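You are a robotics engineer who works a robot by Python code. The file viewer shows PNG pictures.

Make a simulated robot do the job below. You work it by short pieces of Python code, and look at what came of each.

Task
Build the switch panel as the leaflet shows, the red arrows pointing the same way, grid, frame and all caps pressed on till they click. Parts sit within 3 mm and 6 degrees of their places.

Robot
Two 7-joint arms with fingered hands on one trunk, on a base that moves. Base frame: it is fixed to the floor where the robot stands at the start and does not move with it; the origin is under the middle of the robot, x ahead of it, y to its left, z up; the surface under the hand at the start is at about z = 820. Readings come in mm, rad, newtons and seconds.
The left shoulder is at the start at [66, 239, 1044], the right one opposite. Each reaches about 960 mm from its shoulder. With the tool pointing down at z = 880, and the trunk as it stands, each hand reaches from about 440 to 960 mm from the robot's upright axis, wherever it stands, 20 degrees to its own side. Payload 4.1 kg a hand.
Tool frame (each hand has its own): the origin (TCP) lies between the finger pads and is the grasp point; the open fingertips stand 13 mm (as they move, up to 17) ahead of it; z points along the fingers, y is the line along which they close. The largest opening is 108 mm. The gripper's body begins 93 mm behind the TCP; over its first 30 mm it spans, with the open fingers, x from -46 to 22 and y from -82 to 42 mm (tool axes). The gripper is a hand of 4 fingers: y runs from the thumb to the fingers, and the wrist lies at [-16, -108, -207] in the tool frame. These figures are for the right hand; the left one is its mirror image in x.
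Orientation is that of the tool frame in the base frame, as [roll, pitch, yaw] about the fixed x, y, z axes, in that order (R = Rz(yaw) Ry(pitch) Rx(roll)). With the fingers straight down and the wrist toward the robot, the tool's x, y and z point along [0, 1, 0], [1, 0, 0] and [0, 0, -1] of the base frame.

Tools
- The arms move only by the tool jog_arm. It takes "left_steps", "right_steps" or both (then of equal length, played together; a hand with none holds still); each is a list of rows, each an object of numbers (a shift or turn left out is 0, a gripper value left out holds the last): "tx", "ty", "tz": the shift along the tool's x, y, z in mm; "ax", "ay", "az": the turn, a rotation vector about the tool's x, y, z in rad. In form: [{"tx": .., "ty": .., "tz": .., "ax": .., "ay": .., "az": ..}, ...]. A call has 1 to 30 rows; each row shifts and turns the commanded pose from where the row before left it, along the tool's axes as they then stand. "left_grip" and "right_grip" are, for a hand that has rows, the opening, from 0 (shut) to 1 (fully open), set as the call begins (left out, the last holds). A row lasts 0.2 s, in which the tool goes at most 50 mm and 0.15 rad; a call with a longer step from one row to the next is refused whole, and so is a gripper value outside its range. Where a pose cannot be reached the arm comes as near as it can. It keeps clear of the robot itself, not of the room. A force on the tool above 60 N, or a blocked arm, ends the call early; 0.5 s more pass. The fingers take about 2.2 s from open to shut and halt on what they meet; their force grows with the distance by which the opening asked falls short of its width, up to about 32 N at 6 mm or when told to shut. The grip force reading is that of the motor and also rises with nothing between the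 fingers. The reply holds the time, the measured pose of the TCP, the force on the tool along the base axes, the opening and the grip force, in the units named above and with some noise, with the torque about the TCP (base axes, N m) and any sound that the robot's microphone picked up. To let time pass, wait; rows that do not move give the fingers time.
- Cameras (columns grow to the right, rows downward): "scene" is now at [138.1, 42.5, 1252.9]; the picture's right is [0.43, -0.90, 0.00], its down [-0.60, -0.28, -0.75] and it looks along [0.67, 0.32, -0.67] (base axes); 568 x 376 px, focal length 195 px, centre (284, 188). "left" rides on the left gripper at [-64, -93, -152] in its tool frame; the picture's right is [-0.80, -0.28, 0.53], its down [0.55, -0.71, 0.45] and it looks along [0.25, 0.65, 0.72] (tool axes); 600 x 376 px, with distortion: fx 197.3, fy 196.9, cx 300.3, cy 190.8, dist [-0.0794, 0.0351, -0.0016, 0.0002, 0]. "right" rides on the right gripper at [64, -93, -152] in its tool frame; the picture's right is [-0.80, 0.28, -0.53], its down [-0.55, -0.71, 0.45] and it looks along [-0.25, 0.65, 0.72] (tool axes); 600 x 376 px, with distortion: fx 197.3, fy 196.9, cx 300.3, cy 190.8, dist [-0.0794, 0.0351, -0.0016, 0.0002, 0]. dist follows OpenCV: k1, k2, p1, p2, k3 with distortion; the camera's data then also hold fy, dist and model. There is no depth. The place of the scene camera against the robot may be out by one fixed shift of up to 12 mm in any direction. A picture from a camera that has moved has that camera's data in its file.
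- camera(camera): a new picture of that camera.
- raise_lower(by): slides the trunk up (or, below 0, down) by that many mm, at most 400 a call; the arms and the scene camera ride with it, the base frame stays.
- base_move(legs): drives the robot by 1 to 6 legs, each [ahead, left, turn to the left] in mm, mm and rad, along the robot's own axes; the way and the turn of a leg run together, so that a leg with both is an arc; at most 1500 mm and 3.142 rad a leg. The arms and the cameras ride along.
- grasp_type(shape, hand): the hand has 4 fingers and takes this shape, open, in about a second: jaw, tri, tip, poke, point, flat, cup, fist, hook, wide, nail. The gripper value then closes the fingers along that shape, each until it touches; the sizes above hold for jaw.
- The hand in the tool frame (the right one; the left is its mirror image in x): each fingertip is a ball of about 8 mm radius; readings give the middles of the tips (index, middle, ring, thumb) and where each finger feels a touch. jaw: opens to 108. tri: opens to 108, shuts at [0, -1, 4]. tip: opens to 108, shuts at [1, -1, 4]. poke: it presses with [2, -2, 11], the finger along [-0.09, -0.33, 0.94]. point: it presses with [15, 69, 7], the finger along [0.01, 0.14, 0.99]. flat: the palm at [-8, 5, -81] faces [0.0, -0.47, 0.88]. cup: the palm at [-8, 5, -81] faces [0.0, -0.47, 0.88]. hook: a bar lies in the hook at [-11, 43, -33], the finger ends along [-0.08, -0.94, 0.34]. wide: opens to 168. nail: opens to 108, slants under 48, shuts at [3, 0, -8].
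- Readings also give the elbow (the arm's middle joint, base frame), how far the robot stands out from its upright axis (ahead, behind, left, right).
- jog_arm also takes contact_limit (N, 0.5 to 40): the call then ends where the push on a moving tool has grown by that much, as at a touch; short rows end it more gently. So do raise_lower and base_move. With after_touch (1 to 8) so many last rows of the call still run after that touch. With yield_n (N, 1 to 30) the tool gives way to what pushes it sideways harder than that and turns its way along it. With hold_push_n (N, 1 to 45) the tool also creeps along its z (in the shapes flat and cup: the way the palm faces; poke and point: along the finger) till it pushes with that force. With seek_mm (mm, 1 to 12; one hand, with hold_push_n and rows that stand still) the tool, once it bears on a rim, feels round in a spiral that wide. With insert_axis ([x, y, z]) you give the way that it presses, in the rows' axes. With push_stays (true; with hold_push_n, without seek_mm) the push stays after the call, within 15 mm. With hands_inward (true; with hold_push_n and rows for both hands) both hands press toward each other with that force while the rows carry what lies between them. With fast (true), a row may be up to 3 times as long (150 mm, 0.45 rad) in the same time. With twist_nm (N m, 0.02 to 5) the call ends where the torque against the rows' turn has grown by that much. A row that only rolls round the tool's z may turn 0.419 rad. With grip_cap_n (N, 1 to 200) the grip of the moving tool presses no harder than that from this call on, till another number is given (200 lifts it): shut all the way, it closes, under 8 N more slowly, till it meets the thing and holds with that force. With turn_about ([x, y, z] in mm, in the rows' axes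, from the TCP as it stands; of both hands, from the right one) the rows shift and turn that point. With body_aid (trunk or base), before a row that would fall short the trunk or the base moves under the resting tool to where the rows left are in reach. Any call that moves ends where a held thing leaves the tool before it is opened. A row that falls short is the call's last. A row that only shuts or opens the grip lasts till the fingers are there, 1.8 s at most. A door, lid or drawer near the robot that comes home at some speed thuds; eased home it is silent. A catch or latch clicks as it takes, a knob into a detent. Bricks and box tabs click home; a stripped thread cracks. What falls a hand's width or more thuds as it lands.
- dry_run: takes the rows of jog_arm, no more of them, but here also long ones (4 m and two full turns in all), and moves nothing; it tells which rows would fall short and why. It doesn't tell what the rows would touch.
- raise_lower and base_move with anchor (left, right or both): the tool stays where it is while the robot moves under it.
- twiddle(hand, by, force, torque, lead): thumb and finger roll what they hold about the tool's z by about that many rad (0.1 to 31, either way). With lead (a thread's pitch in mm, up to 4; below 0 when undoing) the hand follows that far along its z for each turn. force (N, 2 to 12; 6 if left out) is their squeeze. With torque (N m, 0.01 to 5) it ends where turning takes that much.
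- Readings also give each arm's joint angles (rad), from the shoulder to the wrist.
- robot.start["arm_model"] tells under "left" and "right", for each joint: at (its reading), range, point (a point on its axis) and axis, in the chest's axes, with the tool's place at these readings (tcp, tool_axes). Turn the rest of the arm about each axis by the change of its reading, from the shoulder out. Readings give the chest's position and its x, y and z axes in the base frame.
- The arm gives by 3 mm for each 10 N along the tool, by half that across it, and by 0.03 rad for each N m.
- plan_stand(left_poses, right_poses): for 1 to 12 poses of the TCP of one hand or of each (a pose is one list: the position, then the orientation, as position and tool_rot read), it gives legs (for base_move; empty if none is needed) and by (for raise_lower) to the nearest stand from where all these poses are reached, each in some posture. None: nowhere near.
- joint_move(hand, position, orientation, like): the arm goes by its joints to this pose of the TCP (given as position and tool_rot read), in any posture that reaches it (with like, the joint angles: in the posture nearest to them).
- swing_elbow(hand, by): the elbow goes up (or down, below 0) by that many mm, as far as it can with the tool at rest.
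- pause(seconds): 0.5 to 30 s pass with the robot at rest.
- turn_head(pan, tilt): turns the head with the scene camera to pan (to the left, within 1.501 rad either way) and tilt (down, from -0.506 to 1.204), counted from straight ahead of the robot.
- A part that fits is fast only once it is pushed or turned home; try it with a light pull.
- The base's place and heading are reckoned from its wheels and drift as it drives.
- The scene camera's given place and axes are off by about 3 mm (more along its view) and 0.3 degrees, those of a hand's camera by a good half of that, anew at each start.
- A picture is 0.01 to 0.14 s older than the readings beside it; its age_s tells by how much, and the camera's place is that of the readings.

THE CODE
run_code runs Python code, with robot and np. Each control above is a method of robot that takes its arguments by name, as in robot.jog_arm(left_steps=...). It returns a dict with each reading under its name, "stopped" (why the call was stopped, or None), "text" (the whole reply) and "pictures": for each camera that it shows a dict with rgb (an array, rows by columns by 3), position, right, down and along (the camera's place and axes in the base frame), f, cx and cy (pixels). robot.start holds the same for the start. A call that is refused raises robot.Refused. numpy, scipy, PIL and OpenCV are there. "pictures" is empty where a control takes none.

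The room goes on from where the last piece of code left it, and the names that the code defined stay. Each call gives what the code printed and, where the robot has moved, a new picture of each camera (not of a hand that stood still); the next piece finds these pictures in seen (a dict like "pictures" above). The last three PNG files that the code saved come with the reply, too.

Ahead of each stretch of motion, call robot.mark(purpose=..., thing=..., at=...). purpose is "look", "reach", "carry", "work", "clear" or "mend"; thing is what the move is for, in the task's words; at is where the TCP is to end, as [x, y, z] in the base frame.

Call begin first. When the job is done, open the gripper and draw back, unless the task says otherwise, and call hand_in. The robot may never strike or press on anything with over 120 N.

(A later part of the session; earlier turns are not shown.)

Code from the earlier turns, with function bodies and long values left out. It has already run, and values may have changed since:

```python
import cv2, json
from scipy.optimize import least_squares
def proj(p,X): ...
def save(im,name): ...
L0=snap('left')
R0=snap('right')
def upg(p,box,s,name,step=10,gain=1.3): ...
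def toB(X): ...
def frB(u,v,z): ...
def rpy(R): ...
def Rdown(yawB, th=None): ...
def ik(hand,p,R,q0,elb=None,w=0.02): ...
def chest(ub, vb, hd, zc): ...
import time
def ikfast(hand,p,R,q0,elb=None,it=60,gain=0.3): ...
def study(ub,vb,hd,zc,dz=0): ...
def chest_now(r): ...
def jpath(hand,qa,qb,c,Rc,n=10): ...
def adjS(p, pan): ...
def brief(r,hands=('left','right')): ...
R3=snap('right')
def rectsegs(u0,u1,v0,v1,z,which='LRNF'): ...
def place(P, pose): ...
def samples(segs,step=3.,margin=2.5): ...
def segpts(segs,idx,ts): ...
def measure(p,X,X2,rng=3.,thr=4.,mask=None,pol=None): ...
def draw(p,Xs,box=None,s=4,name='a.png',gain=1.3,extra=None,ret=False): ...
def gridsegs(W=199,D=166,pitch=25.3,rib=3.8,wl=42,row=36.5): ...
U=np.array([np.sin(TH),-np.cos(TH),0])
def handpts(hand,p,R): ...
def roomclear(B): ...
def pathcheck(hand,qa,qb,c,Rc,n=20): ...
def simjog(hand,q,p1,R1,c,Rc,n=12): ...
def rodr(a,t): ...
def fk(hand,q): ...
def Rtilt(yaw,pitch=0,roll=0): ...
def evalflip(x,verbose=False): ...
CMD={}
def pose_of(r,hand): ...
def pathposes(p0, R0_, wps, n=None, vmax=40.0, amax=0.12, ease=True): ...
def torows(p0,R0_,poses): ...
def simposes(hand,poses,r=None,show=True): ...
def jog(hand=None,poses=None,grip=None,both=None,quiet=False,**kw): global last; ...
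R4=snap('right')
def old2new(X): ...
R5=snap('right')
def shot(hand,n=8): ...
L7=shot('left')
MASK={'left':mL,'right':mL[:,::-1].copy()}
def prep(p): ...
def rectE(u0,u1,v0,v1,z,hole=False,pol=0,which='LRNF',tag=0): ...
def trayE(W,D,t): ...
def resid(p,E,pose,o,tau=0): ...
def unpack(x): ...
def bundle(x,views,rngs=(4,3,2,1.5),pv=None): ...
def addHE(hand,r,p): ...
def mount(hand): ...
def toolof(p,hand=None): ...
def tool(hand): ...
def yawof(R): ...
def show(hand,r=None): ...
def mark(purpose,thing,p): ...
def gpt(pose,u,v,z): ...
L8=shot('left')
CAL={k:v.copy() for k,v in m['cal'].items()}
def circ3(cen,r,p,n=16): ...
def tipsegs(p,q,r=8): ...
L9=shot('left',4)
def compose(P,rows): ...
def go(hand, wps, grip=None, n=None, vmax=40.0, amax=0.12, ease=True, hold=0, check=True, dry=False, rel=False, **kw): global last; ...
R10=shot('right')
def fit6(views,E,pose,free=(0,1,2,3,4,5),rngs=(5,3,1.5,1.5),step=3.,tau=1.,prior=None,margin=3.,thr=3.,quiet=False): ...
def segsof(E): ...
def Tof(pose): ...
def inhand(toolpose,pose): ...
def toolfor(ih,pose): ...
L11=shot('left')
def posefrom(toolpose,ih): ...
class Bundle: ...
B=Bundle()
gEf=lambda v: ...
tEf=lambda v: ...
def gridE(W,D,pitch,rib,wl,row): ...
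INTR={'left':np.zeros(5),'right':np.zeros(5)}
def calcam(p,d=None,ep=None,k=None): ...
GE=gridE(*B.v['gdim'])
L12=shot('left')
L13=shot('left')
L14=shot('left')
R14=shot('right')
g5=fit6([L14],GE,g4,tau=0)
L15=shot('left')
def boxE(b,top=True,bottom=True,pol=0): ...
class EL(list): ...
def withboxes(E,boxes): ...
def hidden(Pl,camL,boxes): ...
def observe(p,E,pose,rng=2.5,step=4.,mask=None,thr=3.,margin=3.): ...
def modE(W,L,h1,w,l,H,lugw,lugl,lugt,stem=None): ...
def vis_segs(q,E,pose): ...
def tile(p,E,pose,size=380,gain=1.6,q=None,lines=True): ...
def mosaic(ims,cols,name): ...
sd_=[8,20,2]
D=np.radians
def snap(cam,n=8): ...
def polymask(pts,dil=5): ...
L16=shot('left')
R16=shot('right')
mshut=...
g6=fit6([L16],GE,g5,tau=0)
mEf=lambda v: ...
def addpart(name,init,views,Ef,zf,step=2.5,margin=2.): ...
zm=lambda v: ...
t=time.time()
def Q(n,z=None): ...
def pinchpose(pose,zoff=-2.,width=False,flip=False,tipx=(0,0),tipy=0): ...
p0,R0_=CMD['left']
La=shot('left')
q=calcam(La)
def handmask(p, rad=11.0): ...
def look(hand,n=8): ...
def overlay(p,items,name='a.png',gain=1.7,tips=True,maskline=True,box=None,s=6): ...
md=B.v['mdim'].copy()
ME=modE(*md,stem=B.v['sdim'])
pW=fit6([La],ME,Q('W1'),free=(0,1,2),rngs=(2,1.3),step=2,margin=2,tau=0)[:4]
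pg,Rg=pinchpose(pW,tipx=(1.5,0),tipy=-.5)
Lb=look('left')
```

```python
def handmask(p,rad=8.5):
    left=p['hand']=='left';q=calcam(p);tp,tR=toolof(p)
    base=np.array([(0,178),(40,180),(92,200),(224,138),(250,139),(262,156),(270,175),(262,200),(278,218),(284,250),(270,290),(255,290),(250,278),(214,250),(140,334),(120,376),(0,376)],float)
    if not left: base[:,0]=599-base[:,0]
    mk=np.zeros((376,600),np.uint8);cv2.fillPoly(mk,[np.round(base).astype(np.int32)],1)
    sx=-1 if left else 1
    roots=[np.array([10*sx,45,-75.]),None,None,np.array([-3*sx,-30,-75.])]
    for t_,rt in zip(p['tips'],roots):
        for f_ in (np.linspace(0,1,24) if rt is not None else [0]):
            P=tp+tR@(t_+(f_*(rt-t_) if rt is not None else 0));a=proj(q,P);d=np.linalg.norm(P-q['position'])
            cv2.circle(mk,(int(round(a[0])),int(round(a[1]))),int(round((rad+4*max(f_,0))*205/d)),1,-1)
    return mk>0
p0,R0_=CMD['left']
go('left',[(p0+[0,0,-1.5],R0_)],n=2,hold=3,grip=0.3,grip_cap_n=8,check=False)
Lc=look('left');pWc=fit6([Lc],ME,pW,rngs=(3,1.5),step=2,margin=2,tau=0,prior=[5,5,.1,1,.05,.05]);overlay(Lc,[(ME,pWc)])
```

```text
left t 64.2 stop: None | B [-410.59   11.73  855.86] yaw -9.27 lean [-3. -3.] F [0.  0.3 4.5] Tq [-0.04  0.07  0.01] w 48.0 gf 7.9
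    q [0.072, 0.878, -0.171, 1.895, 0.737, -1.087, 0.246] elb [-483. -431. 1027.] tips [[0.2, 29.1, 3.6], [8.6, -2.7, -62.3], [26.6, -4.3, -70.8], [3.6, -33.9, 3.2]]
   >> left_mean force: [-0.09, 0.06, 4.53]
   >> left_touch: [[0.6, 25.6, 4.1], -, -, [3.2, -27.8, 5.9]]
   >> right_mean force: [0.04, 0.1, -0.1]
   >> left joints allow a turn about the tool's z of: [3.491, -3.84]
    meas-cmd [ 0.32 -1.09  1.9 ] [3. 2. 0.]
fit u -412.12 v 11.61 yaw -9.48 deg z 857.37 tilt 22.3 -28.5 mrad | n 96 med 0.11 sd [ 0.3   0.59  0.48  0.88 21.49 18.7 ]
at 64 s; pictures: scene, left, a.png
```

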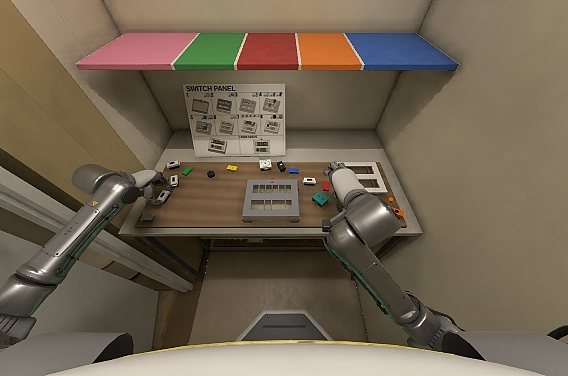

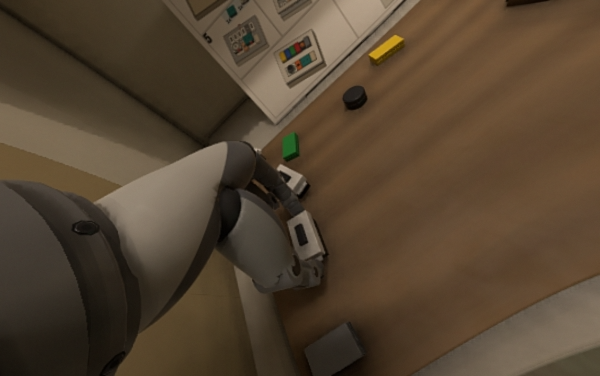

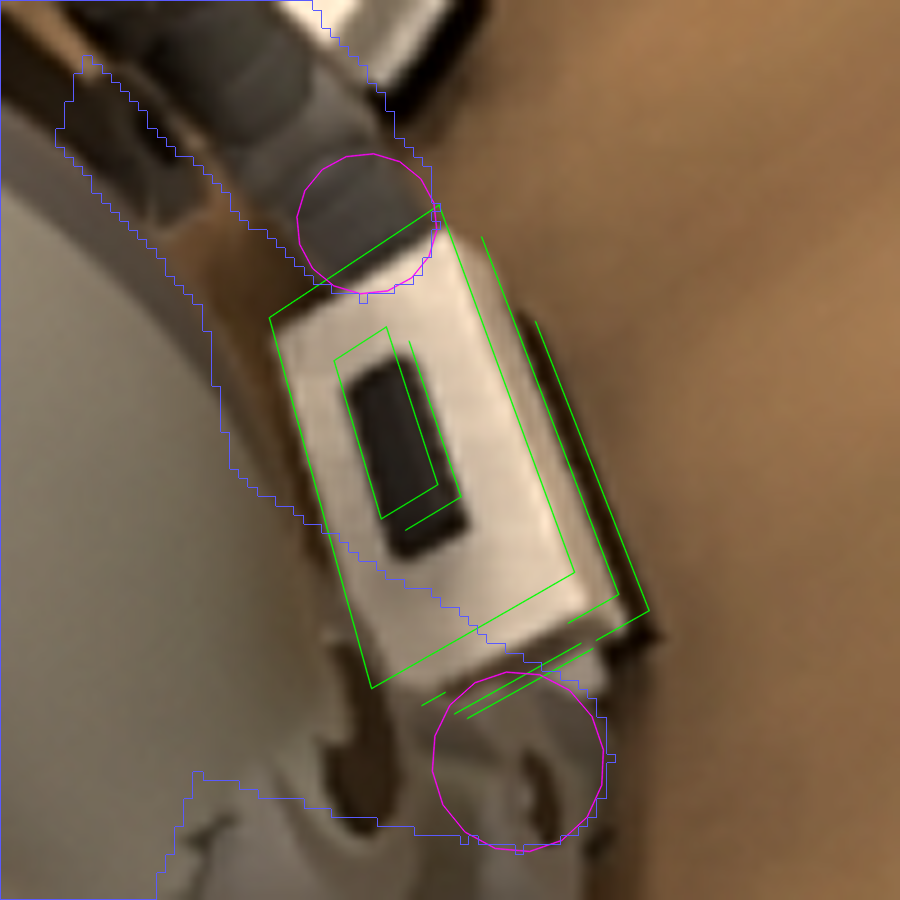

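```python
def score(p,q,E,pose,step=2.5):
    o=observe(q,E,pose,1.2,step=step,mask=p['mask'],margin=2)
    if len(o['idx'])==0: return 0
    r=resid(q,E,pose,o,0);return float(np.sum(np.minimum(o['G'],25)*np.exp(-.5*(r/.6)**2)))
def search(p,E,pose,ru=3,rv=4.5,ryaw=0,d=1.5,dyaw=4):
    pose=np.r_[pose,np.zeros(6-len(pose))];q=calcam(p);best=[]
    c_,s_=np.cos(pose[2]),np.sin(pose[2])
    for a in np.arange(-ru,ru+.01,d):
        for b in np.arange(-rv,rv+.01,d):
            for y in np.arange(-ryaw,ryaw+.01,dyaw):
                ps=pose.copy();ps[0]+=c_*a-s_*b;ps[1]+=s_*a+c_*b;ps[2]+=D(y);best.append((score(p,q,E,ps),ps))
    return max(best,key=lambda x:x[0])[1]
def fitpart(p,E,pose,free=(0,1,2),prior=(5,5,.1,1,.05,.05),quiet=False,**kw):
    ps=search(p,E,pose,**kw);return fit6([p],E,ps,free=free,rngs=(2,1.3,1.1),step=1.5,margin=1.5,tau=0,prior=prior,quiet=quiet)
pWc=fitpart(Lc,ME,pW);ih=inhand(toolof(Lc),pWc);print(ih[0])
p0,R0_=CMD['left']
GP=B.v['P_grid'].copy()
def slot(row,a,b=None):
    b=a if b is None else b
    P=toB(gpt(GP,((a+b)/2-3.5)*25,36*row,0));return np.array([P[0],P[1],GP[2],GP[3]+9.2])
tg=slot(1,1);print(tg)
mark('carry','white switch 1',toolfor(ih,tg)[0]+[0,0,8])
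go('left',[(p0+[0,0,15],R0_),(p0+[0,0,50]+12*U,R0_)],n=4,hold=1)
Ld=look('left');pWd=fitpart(Ld,ME,posefrom(toolof(Ld),ih),free=(0,1,2,3,4,5));overlay(Ld,[(ME,pWd)]);print(inhand(toolof(Ld),pWd)[0])
upg(Ld,(270,190,350,300),10,'b.png',gain=1.7)
```

```text
fit u -412.72 v 8.30 yaw -10.23 deg z 857.47 tilt 0.0 0.0 mrad | n 144 med 0.12 sd [0.06 0.12 0.27 0.   0.   0.  ]
[ 1.55 -3.74 -1.59]
[-64.81  31.38  -0.   875.82]
left sim: err 0.0 limit margin 0.52 q [ 0.1   0.92 -0.14  1.99  0.78 -1.19  0.31] elbow [-493. -424. 1044.] hand[R,L,shelf,table,leaf] [863.  68. 211.   0. 155.] elb [1026.  217.  620.  346.  702.] rows 5
left t 65.7 stop: None | B [-397.38   10.65  905.3 ] yaw -9.40 lean [-1. -2.] F [ 0.5 -0.2 -0.2] Tq [-0.02 -0.02 -0.05] w 36.2 gf 7.5
    q [0.094, 0.923, -0.141, 2.004, 0.766, -1.189, 0.319] elb [-495. -423. 1041.] tips [[-0.6, 23.6, 5.2], [8.7, -3.3, -64.2], [26.6, -4.3, -70.8], [2.0, -29.4, 2.5]]
   >> left_touch: [[0.6, 22.3, 7.0], -, -, [1.4, -24.1, 4.6]]
   >> left joints allow a turn about the tool's z of: [3.491, -3.84]
    meas-cmd [ 1.53 -2.18  1.34] [2. 1. 3.]
fit u -397.82 v 5.17 yaw -10.46 deg z 906.18 tilt 79.5 -44.8 mrad | n 137 med 0.12 sd [ 0.27  0.5   0.41  0.82 19.74 15.98]
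[-0.46 -5.47 -0.87]
at 66 s; pictures: scene, left, a.png, b.png
```

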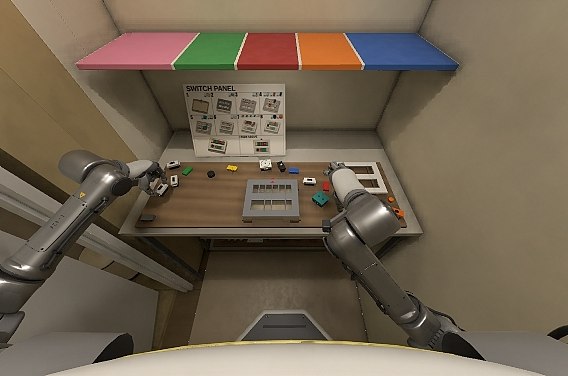

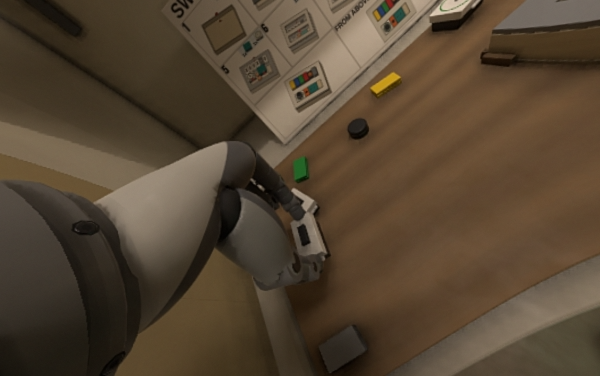

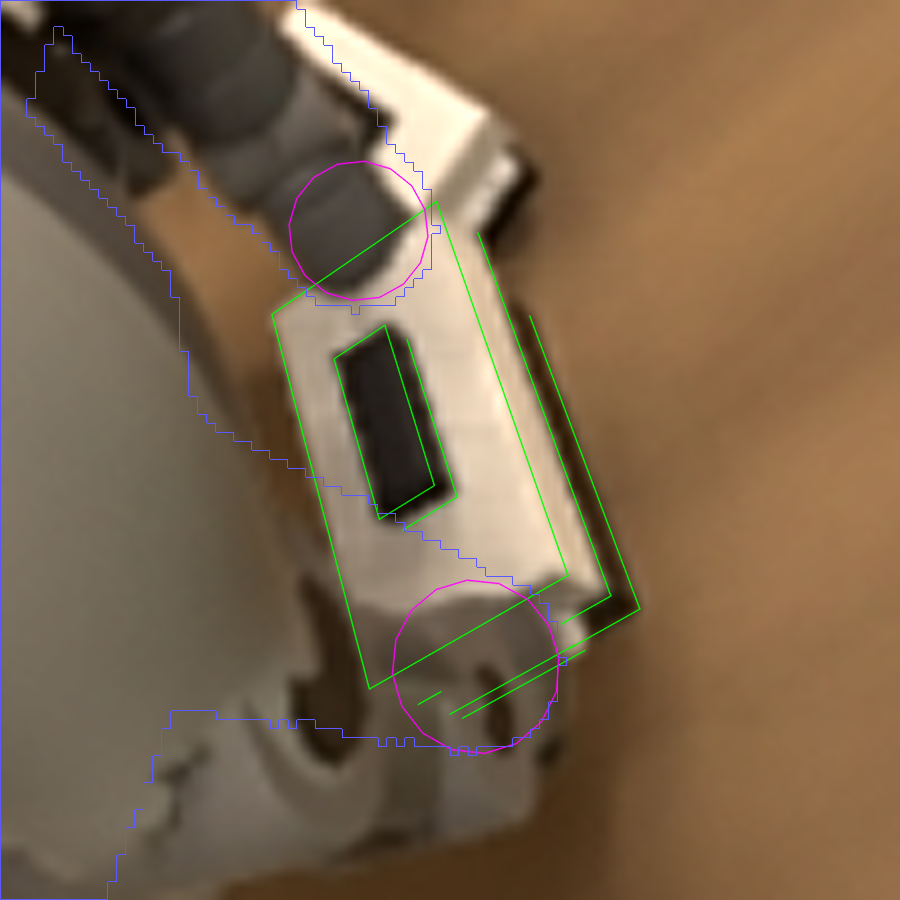

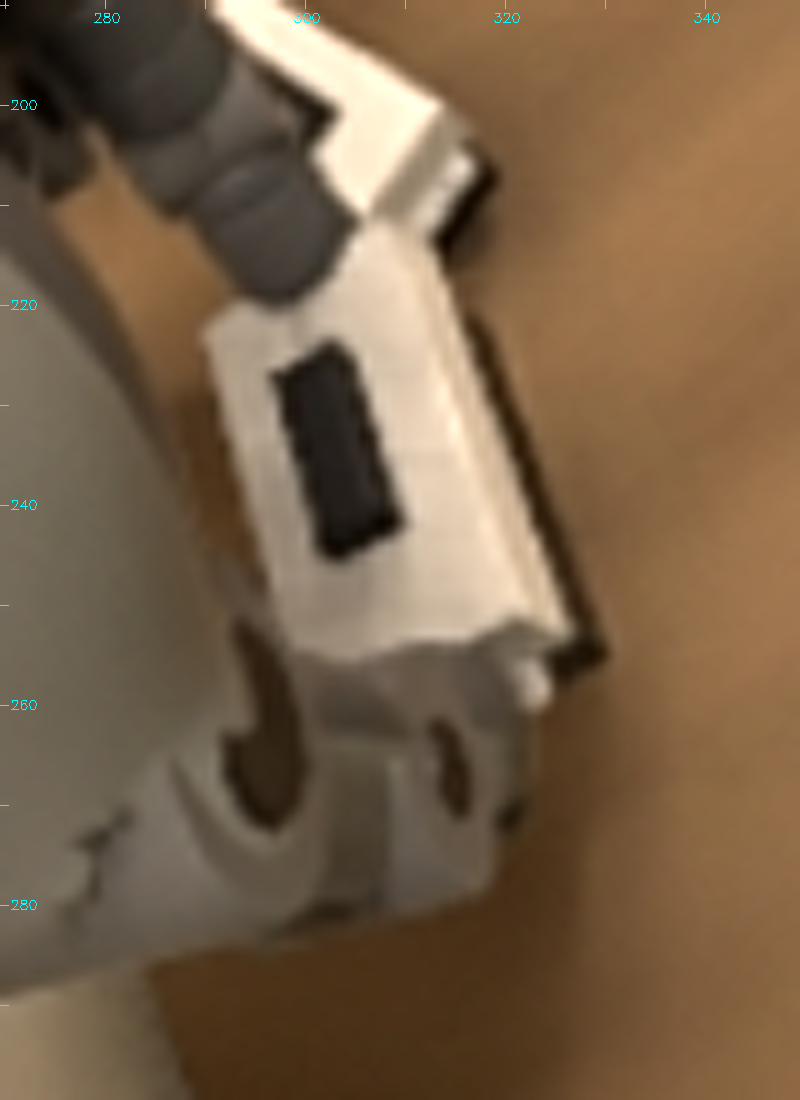

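```python
Ld2=look('left',12)
print(np.abs(Ld2['rgbf']-Ld['rgbf'])[200:270,285:335].mean())
tp,tR=toolof(Ld2);cpos=calcam(Ld2)['position']
for dz in (0,3,6,9):
    P=frB(pWd[0],pWd[1],pWd[3]);d=(P-cpos);P2=P+d/abs(d[2])*dz;b=toB(P2)
    ps=np.array([b[0],b[1],pWd[2],b[2],0,0])
    f=fit6([Ld2],ME,ps,rngs=(2,1.3,1.1),step=1.5,margin=1.5,tau=0,prior=[10,10,.1,10,.15,.15]);print(dz,inhand((tp,tR),f)[0])
overlay(Ld2,[(ME,f)],maskline=False)
for L,ps in ((Lb,pW),(Lc,pWc),(La,pW)):
    f2=fit6([L],ME,ps,rngs=(2,1.3,1.1),step=1.5,margin=1.5,tau=0,prior=[10,10,.1,10,.15,.15])
S=shot('scene');upg(S,(130,160,200,215),16,'b.png')
```

```text
1.5450159
fit u -398.31 v 6.56 yaw -10.20 deg z 904.41 tilt 52.4 -58.4 mrad | n 138 med 0.12 sd [ 0.55  1.08  0.43  1.77 32.53 17.91]
0 [ 0.25 -4.18  0.9 ]
fit u -398.38 v 6.71 yaw -10.23 deg z 904.17 tilt 48.4 -57.6 mrad | n 138 med 0.11 sd [ 0.55  1.08  0.43  1.77 32.39 17.94]
3 [ 0.35 -4.04  1.14]
fit u -398.45 v 6.86 yaw -10.24 deg z 903.94 tilt 44.7 -56.8 mrad | n 138 med 0.11 sd [ 0.55  1.08  0.43  1.76 32.3  17.99]
6 [ 0.44 -3.91  1.37]
fit u -398.39 v 6.69 yaw -10.25 deg z 904.17 tilt 49.2 -55.6 mrad | n 137 med 0.11 sd [ 0.56  1.1   0.44  1.8  32.91 18.05]
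9 [ 0.35 -4.07  1.14]
fit u -412.03 v 10.74 yaw -9.02 deg z 860.25 tilt 68.1 -12.0 mrad | n 142 med 0.10 sd [ 0.53  1.05  0.38  1.67 32.53 15.68]
fit u -412.60 v 8.08 yaw -10.07 deg z 857.73 tilt 26.1 -4.4 mrad | n 145 med 0.10 sd [ 0.47  0.9   0.38  1.44 25.65 15.68]
fit u -412.27 v 12.23 yaw -9.21 deg z 858.08 tilt 32.5 -4.8 mrad | n 179 med 0.15 sd [ 0.43  0.83  0.39  1.54 24.45 17.72]
at 66 s; pictures: a.png, b.png
```

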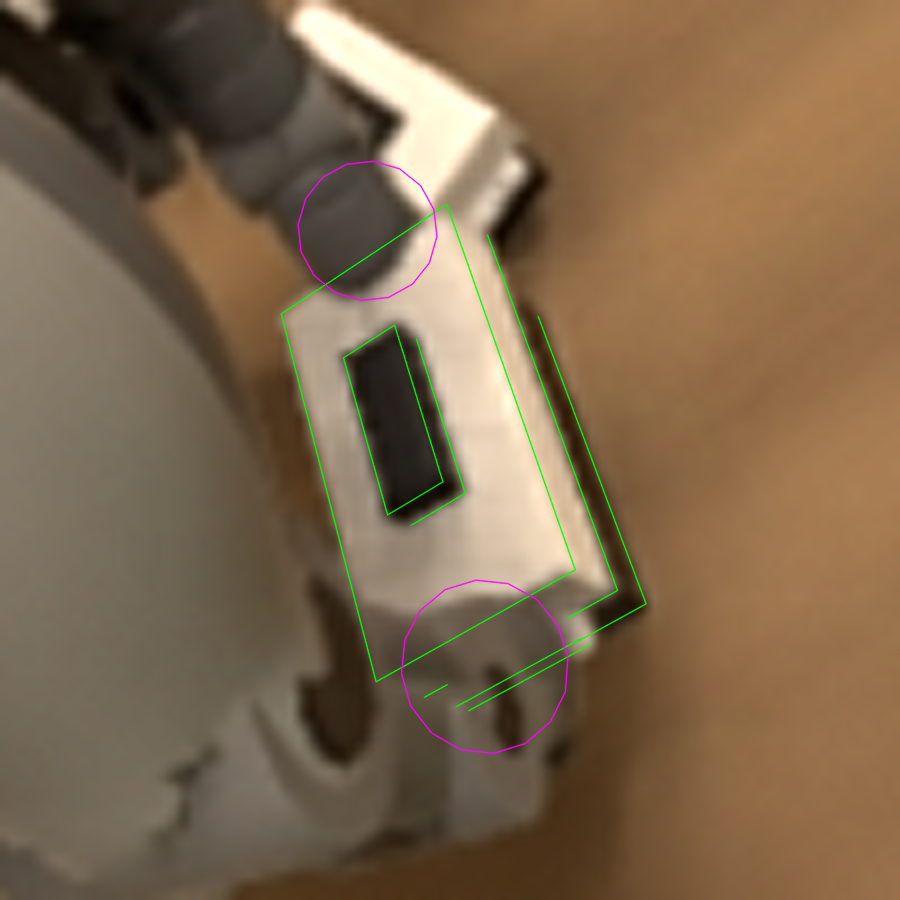

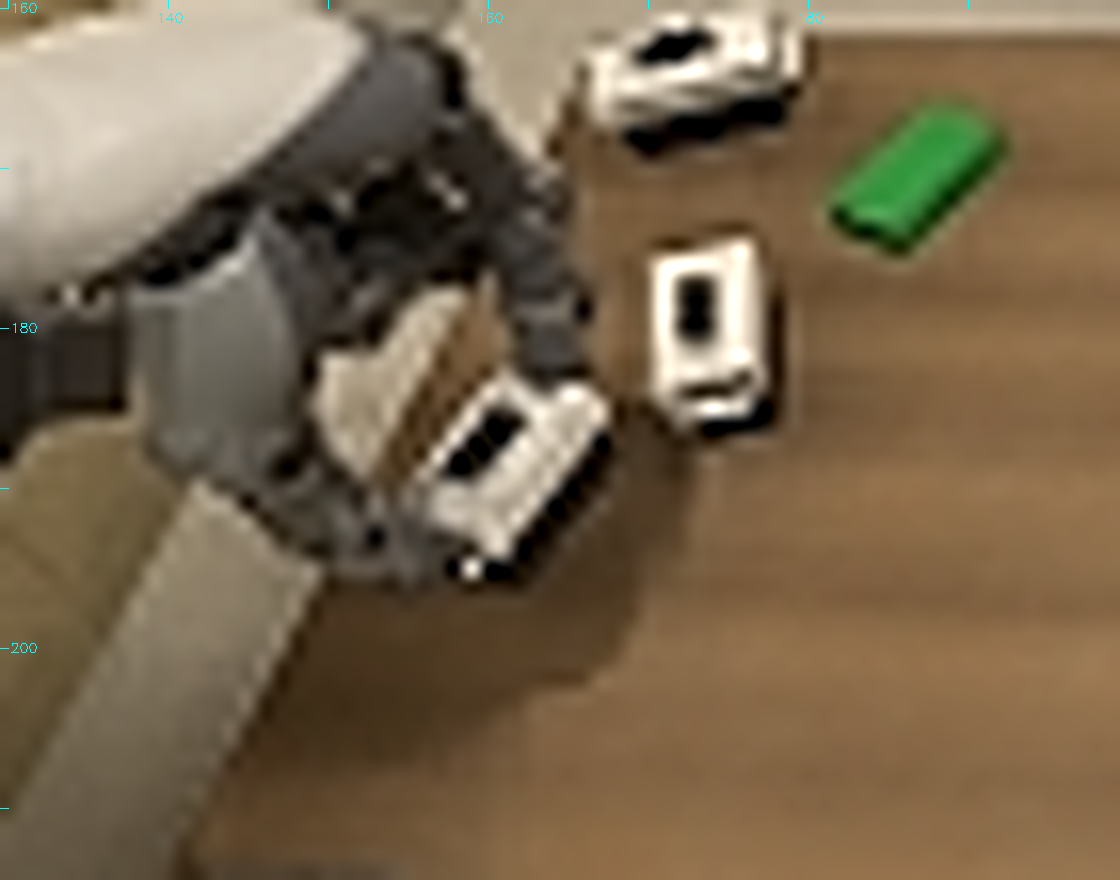

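```python
last=robot.pause(seconds=1.0);show('left')
Le=look('left');fe=fit6([Le],ME,f,rngs=(2,1.3,1.1),step=1.5,margin=1.5,tau=0,prior=[10,10,.1,.01,.15,.15]);print(inhand(toolof(Le),fe)[0])
```

```text
left t 66.7 stop: None | B [-397.4    10.65  905.31] yaw -9.41 lean [-1. -2.] F [-0.5  0.2  0.1] Tq [ 0.02 -0.01 -0.02] w 36.2 gf 8.1
    q [0.094, 0.923, -0.141, 2.004, 0.766, -1.189, 0.319] elb [-495. -423. 1041.] tips [[-0.6, 23.6, 5.2], [8.7, -3.3, -64.2], [26.6, -4.3, -70.8], [2.0, -29.4, 2.5]]
   >> left_mean force: [-0.04, 0.18, -0.18]
   >> left_touch: [[1.2, 22.1, 7.5], -, -, [1.3, -24.4, 4.6]]
   >> right_mean force: [-0.12, 0.21, -0.09]
fit u -398.42 v 6.63 yaw -10.28 deg z 904.17 tilt 47.1 -56.1 mrad | n 137 med 0.11 sd [ 0.07  0.16  0.37  0.01 16.87 14.95]
[ 0.35 -4.13  1.15]
at 67 s; pictures: scene
```

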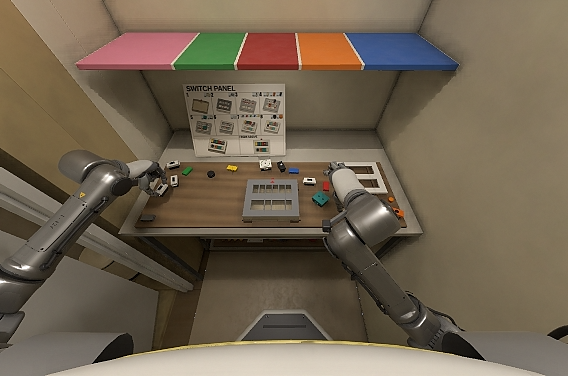

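```python
ih=inhand(toolof(Le),np.r_[fe[:4],fe[4]*.3,fe[5]])
tg=slot(1,1)
def above(ih,tg,dz): return toolfor(ih,np.r_[tg[:3],tg[3]+dz])
h1=above(ih,tg,34);h2=above(ih,tg,21)
mark('carry','white switch 1',above(ih,tg,6)[0])
go('left',[(h1[0]-25*U+[0,0,3],h1[1]),h1,h2],hold=1,vmax=36,n=14)
Lf=look('left');Rf=shot('right');prep(Rf);Rf['mask']=MASK['right']
pm=posefrom(toolof(Lf),ih);print(pm)
pf=fitpart(Lf,ME,pm,ru=1.5,rv=1.5)
gl=fit6([Lf],GE,GP,free=(0,1,2),tau=0);gr=fit6([Rf],GE,GP,free=(0,1,2),tau=0)
overlay(Lf,[(ME,pf),(GE,GP)],'a.png');Rf.pop('tips');overlay(Rf,[(ME,pf),(GE,GP)],'b.png',gain=2)
```

```text
left sim: err 0.0 limit margin 0.36 q [ 0.42  0.34 -0.71  2.    0.   -1.62  0.89] elbow [-288. -300.  950.] hand[R,L,shelf,table,leaf] [510.  86. 196.  17. 159.] elb [827. 215. 534. 190. 545.] rows 15
left t 71.0 stop: None | B [-63.78  36.13 897.12] yaw 0.56 lean [-14.  55.] F [-0.3 -0.3 -0.3] Tq [ 0.01 -0.    0.01] w 37.0 gf 7.9
    q [0.417, 0.344, -0.707, 2.005, -0.003, -1.613, 0.88] elb [-288. -302.  950.] tips [[0.3, 24.6, 4.0], [8.7, -3.3, -64.2], [26.6, -4.3, -70.8], [1.4, -29.7, 3.2]]
   >> left_touch: [[1.8, 21.9, 6.6], -, -, [1.9, -25.2, 4.2]]
   >> left joints allow a turn about the tool's z of: [4.538, -1.047]
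    meas-cmd [ 0.71  0.68 -1.07] [-1. -1.  5.]
[-64.11  32.07  -0.01 895.74   0.     0.  ]
fit u -64.09 v 31.71 yaw -1.06 deg z 895.74 tilt 0.6 0.5 mrad | n 118 med 0.21 sd [0.07 0.19 0.39 0.   0.   0.  ]
fit u -1.36 v -3.94 yaw -0.10 deg z 866.62 tilt 0.0 0.0 mrad | n 476 med 0.26 sd [0.04 0.04 0.04 0.   0.   0.  ]
fit u -3.76 v -3.23 yaw -0.11 deg z 866.62 tilt 0.0 0.0 mrad | n 552 med 0.12 sd [0.05 0.05 0.05 0.   0.   0.  ]
at 71 s; pictures: scene, left, a.png, b.png
```

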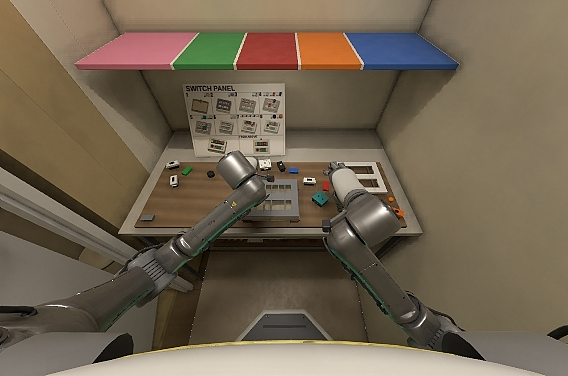

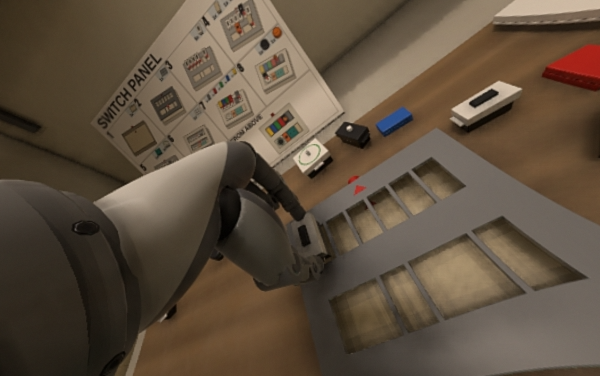

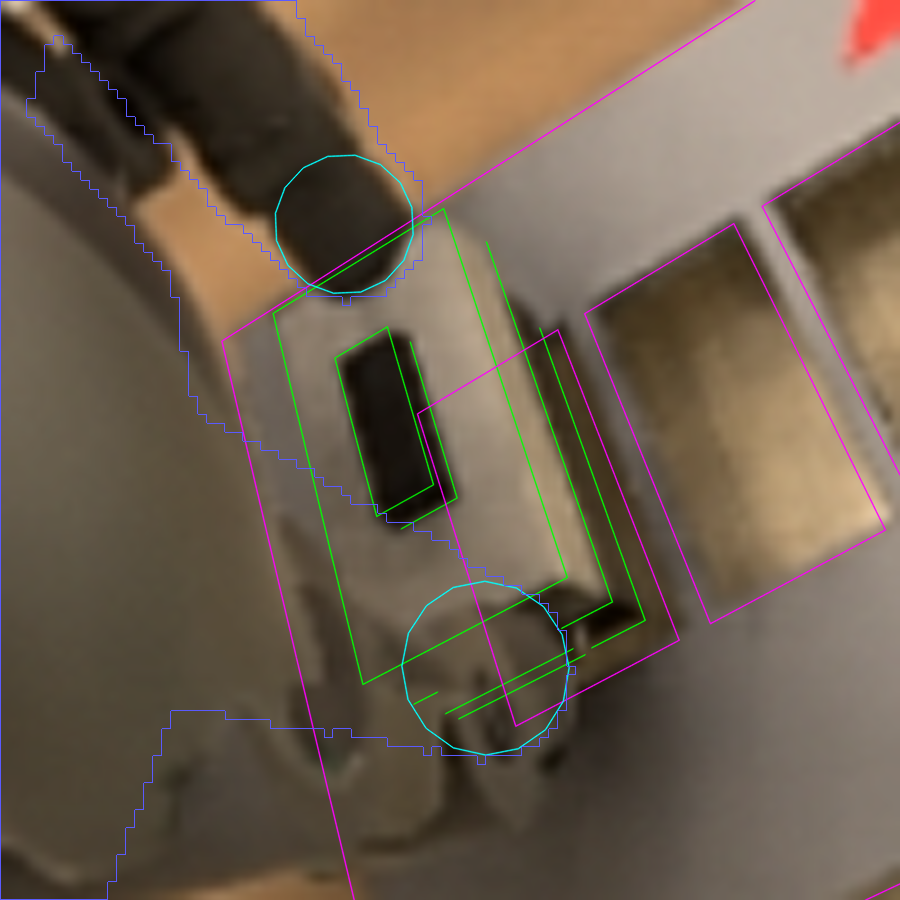

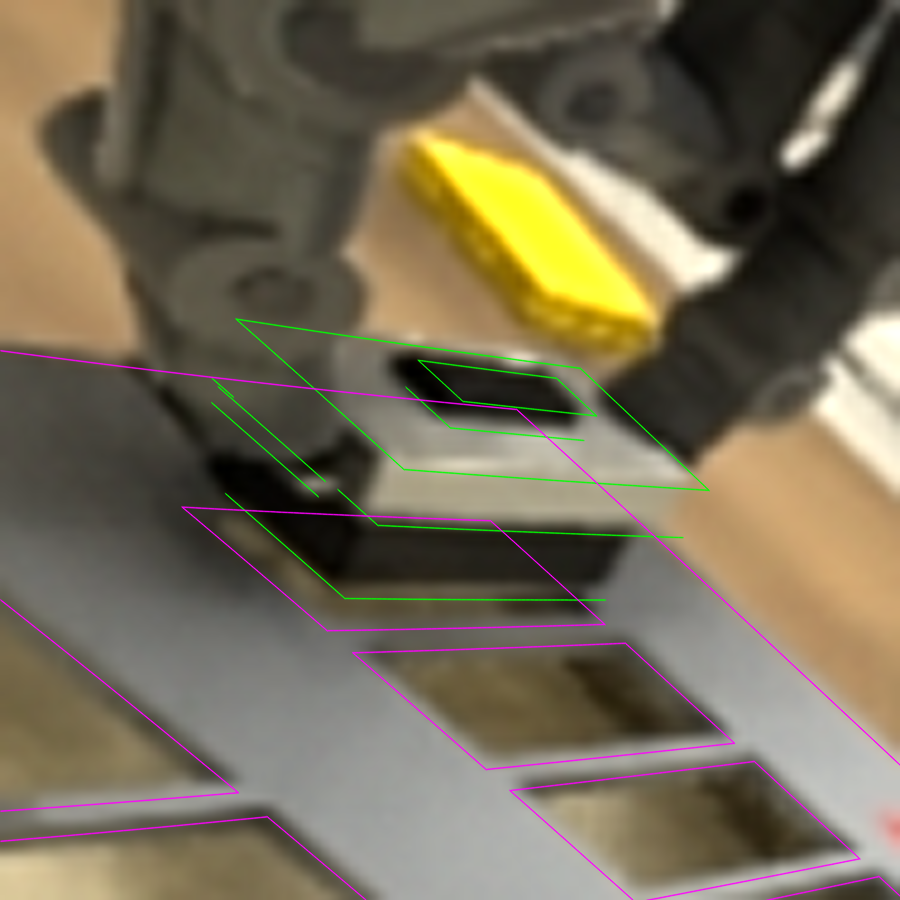

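```python
_cal0=calcam
def calcam(p,d=None,ep=None,k=None):
    if d is None: d=CAL[p['hand']]+p.get('d',0)
    return _cal0(p,d,ep,k)
def register(p,items,sd=(.8,.003),rngs=(3,1.5,1.2),quiet=False,step=3.):
    d=np.array(p.get('d',np.zeros(6)),float);pr=np.r_[[sd[0]]*3,[sd[1]]*3]
    for rg in rngs:
        q=calcam(p,CAL[p['hand']]+d);OB=[observe(q,E,ps,rg,step=step,mask=p['mask'],margin=2.5) for E,ps in items]
        def f(y,raw=False):
            q=calcam(p,CAL[p['hand']]+y);r=np.concatenate([resid(q,E,ps,o,0) for (E,ps),o in zip(items,OB)])
            if raw: return r
            r=r/max(.25,rg/8);return np.r_[r/(1+(r/1.5)**2)**.35*min(1,np.sqrt(60/len(r))),y/pr]
        d=least_squares(f,d,x_scale=pr).x
    p['d']=d;r=f(d,True)
    if not quiet: print('reg',p['hand'],d[:3],d[3:]*1e3,'n',len(r),'med %.2f'%np.median(np.abs(r)))
def maskboxes(p,E,pose,grow=1.5):
    q=calcam(p);mk=np.zeros((376,600),np.uint8)
    for b in E.boxes:
        P=np.array([[x,y,z] for x in (b[0]-grow,b[1]+grow) for y in (b[2]-grow,b[3]+grow) for z in (b[4]-grow,b[5]+grow)])
        a=proj(q,place(P,pose));cv2.fillConvexPoly(mk,cv2.convexHull(np.round(a).astype(np.int32)),1)
    return mk>0
def otherhand(p,pw,rad=9.5):
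    # mask of the working hand's index and thumb in the other camera
    q=calcam(p);tp,tR=toolof(pw);sx=-1 if pw['hand']=='left' else 1;mk=np.zeros((376,600),np.uint8)
    for t_,rt in zip(pw['tips'][[0,3]],[np.array([10*sx,45,-75.]),np.array([-3*sx,-30,-75.])]):
        for f_ in np.linspace(0,1.6,30):
            P=tp+tR@(t_+f_*(rt-t_));a=proj(q,P);d=(P-q['position'])@q['along']
            if d>20: cv2.circle(mk,(int(round(a[0])),int(round(a[1]))),int(round((rad+12*f_)*200/d*.92)),1,-1)
    return mk>0
Rf['mask']=MASK['right']|otherhand(Rf,Lf)
for p in (Lf,Rf):
    m0=p['mask'];p['mask']=m0|maskboxes(p,ME,pf);register(p,[(GE,GP)]);p['mask']=m0
pj=fit6([Lf,Rf],ME,pf,rngs=(3,2,1.3,1.1),step=1.5,margin=1.5,tau=0,prior=[5,5,.1,5,.15,.15]);print(inhand(toolof(Lf),pj)[0],tg)
overlay(Lf,[(ME,pj),(GE,GP)],'a.png');overlay(Rf,[(ME,pj),(GE,GP)],'b.png',gain=2)
```

```text
reg left [-0.83  0.8  -0.74] [-1.32 -0.78 -0.88] n 479 med 0.20
reg right [ 0.81  1.06 -0.69] [-0.52 -0.69 -1.55] n 522 med 0.11
fit u -66.21 v 31.83 yaw -0.57 deg z 894.05 tilt -23.6 -5.5 mrad | n 247 med 0.18 sd [ 0.12  0.2   0.39  0.17 11.46  8.11]
[ 2.43 -4.43  2.86] [-64.81  31.38  -0.   875.82]
at 71 s; pictures: a.png, b.png
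```

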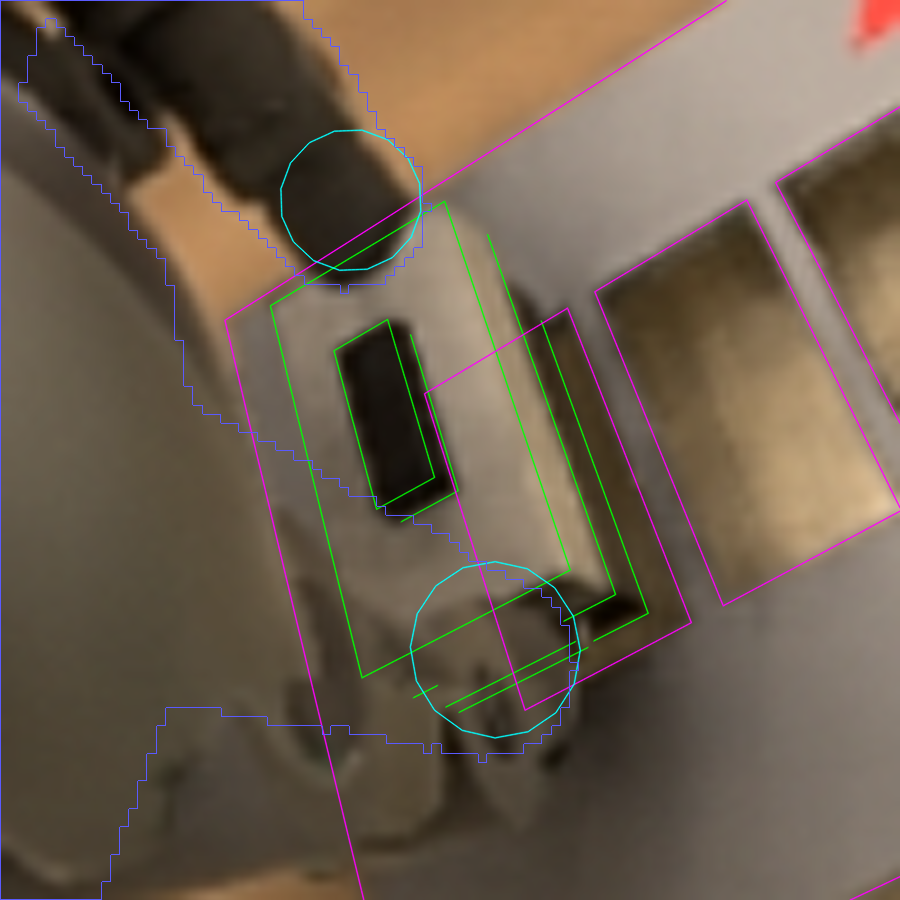

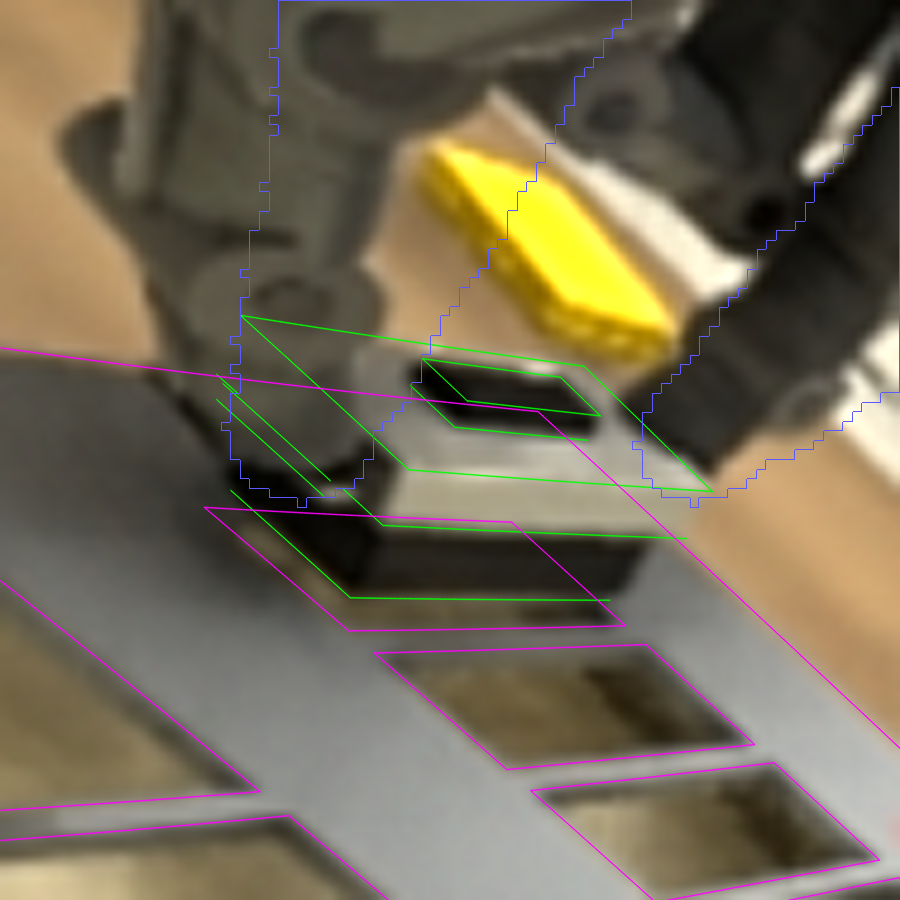

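```python
pj2=pj.copy();pj2[4]*=.5
ih=inhand(toolof(Lf),pj2)
mark('carry','white switch 1',above(ih,tg,6)[0])
go('left',[above(ih,tg,17.5)],n=1,rel=True,hold=1,check=False)
def pair(hand,E,ih,items,other=True,prior=(5,5,.1,3,.06,.06),pic=True,sr=1.5):
    oh='right' if hand=='left' else 'left'
    a=look(hand);vs=[a];pm=posefrom(toolof(a),ih)
    if other:
        b=look(oh);b['mask']=b['mask']|otherhand(b,a);vs.append(b)
    for p in vs:
        m0=p['mask'];p['mask']=m0|maskboxes(p,E,pm,2.5)
        for E_,ps in OCC: p['mask']=p['mask']|maskboxes(p,E_,ps,1)
        register(p,items);p['mask']=m0
    ps=search(a,E,pm,ru=sr,rv=sr)
    pj=fit6(vs,E,ps,rngs=(2.5,1.6,1.2,1.1),step=1.5,margin=1.5,tau=0,prior=prior)
    if pic:
        ims=[overlay(p,[(E,pj)]+items,None,gain=1.7 if p['hand']=='left' else 2,tips=p is a,maskline=False) for p in vs]
        save(np.hstack([cv2.resize(i,(760,760),interpolation=cv2.INTER_AREA) for i in ims]),'a.png')
    return a,vs,pj
OCC=[]
Lg,vs,pj=pair('left',ME,ih,[(GE,GP)]);print(tg)
```

```text
left t 71.9 stop: None | B [-64.4   36.1  896.73] yaw 1.19 lean [-6. 62.] F [-0.2 -0.3  0. ] Tq [0.01 0.01 0.01] w 37.4 gf 7.2
    q [0.412, 0.34, -0.707, 2.004, -0.014, -1.604, 0.89] elb [-288. -305.  946.] tips [[0.3, 24.6, 4.0], [8.7, -3.3, -64.2], [26.6, -4.3, -70.8], [1.4, -29.7, 3.2]]
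   >> left_touch: [[0.9, 21.9, 7.1], -, -, [2.5, -24.6, 4.0]]
   >> left joints allow a turn about the tool's z of: [4.538, -1.047]
    meas-cmd [-1.24  1.1  -0.78] [-2.  2.  4.]
reg left [ 0.59  0.35 -0.7 ] [-0.01  1.44 -1.07] n 463 med 0.21
reg right [ 0.82  1.06 -0.66] [-0.42 -0.66 -1.54] n 524 med 0.12
fit u -64.83 v 31.76 yaw 0.50 deg z 893.09 tilt -32.7 -0.2 mrad | n 251 med 0.13 sd [ 0.11  0.2   0.38  0.16 10.63  8.27]
[-64.81  31.38  -0.   875.82]
at 72 s; pictures: scene, a.png
```

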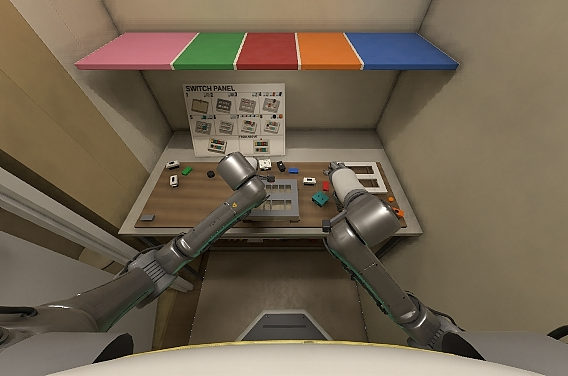

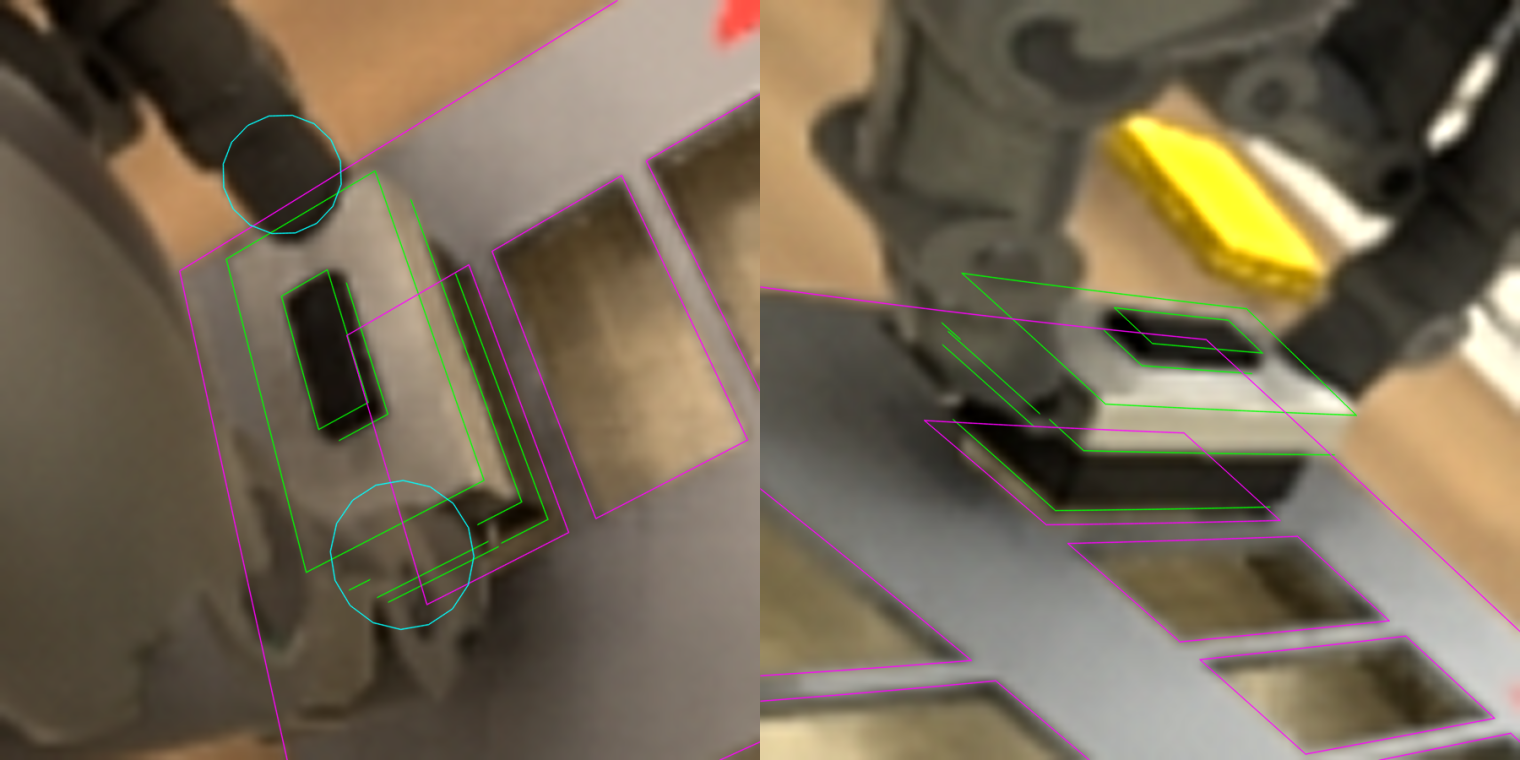

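```python
pj2=pj.copy();pj2[4]*=.7
ih=inhand(toolof(Lg),pj2)
go('left',[above(ih,tg,14),above(ih,tg,0)],n=8,ease=False,rel=True,check=False,contact_limit=3)
Lh,vs,pj=pair('left',ME,ih,[(GE,GP)]);print(tg)
```

```text
left t 74.2 stop: stopped in row 8 (left hand): the force on the tool changed by as much as was asked; the commanded pose now lies on the row's line, as far along as the tool got | B [-62.57  34.68 882.38] yaw 1.00 lean [16. 59.] F [-0.4  1.1  0.6] Tq [-0.03  0.02  0.  ] w 37.4 gf 7.6
    q [0.386, 0.342, -0.705, 1.986, -0.014, -1.552, 0.892] elb [-290. -311.  941.] tips [[-0.3, 23.1, 4.3], [8.7, -3.3, -64.2], [26.6, -4.3, -70.8], [1.4, -29.7, 3.2]]
   >> left_touch: [[0.2, 20.7, 6.2], -, -, [1.7, -24.7, 4.1]]
   >> left joints allow a turn about the tool's z of: [4.538, -1.047]
   >> stopped in row 8 (left hand): the force on the tool changed by as much as was asked; the commanded pose now lies on the row's line, as far along as the tool got
reg left [-0.63  0.94  0.06] [0.55 0.13 0.43] n 439 med 0.18
reg right [ 0.76  1.11 -0.56] [-0.33 -0.76 -1.52] n 514 med 0.11
fit u -64.53 v 30.64 yaw -0.59 deg z 878.85 tilt 21.5 5.8 mrad | n 246 med 0.17 sd [ 0.11  0.2   0.37  0.19 10.54  8.7 ]
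[-64.81  31.38  -0.   875.82]
at 74 s; pictures: scene, left, a.png
```

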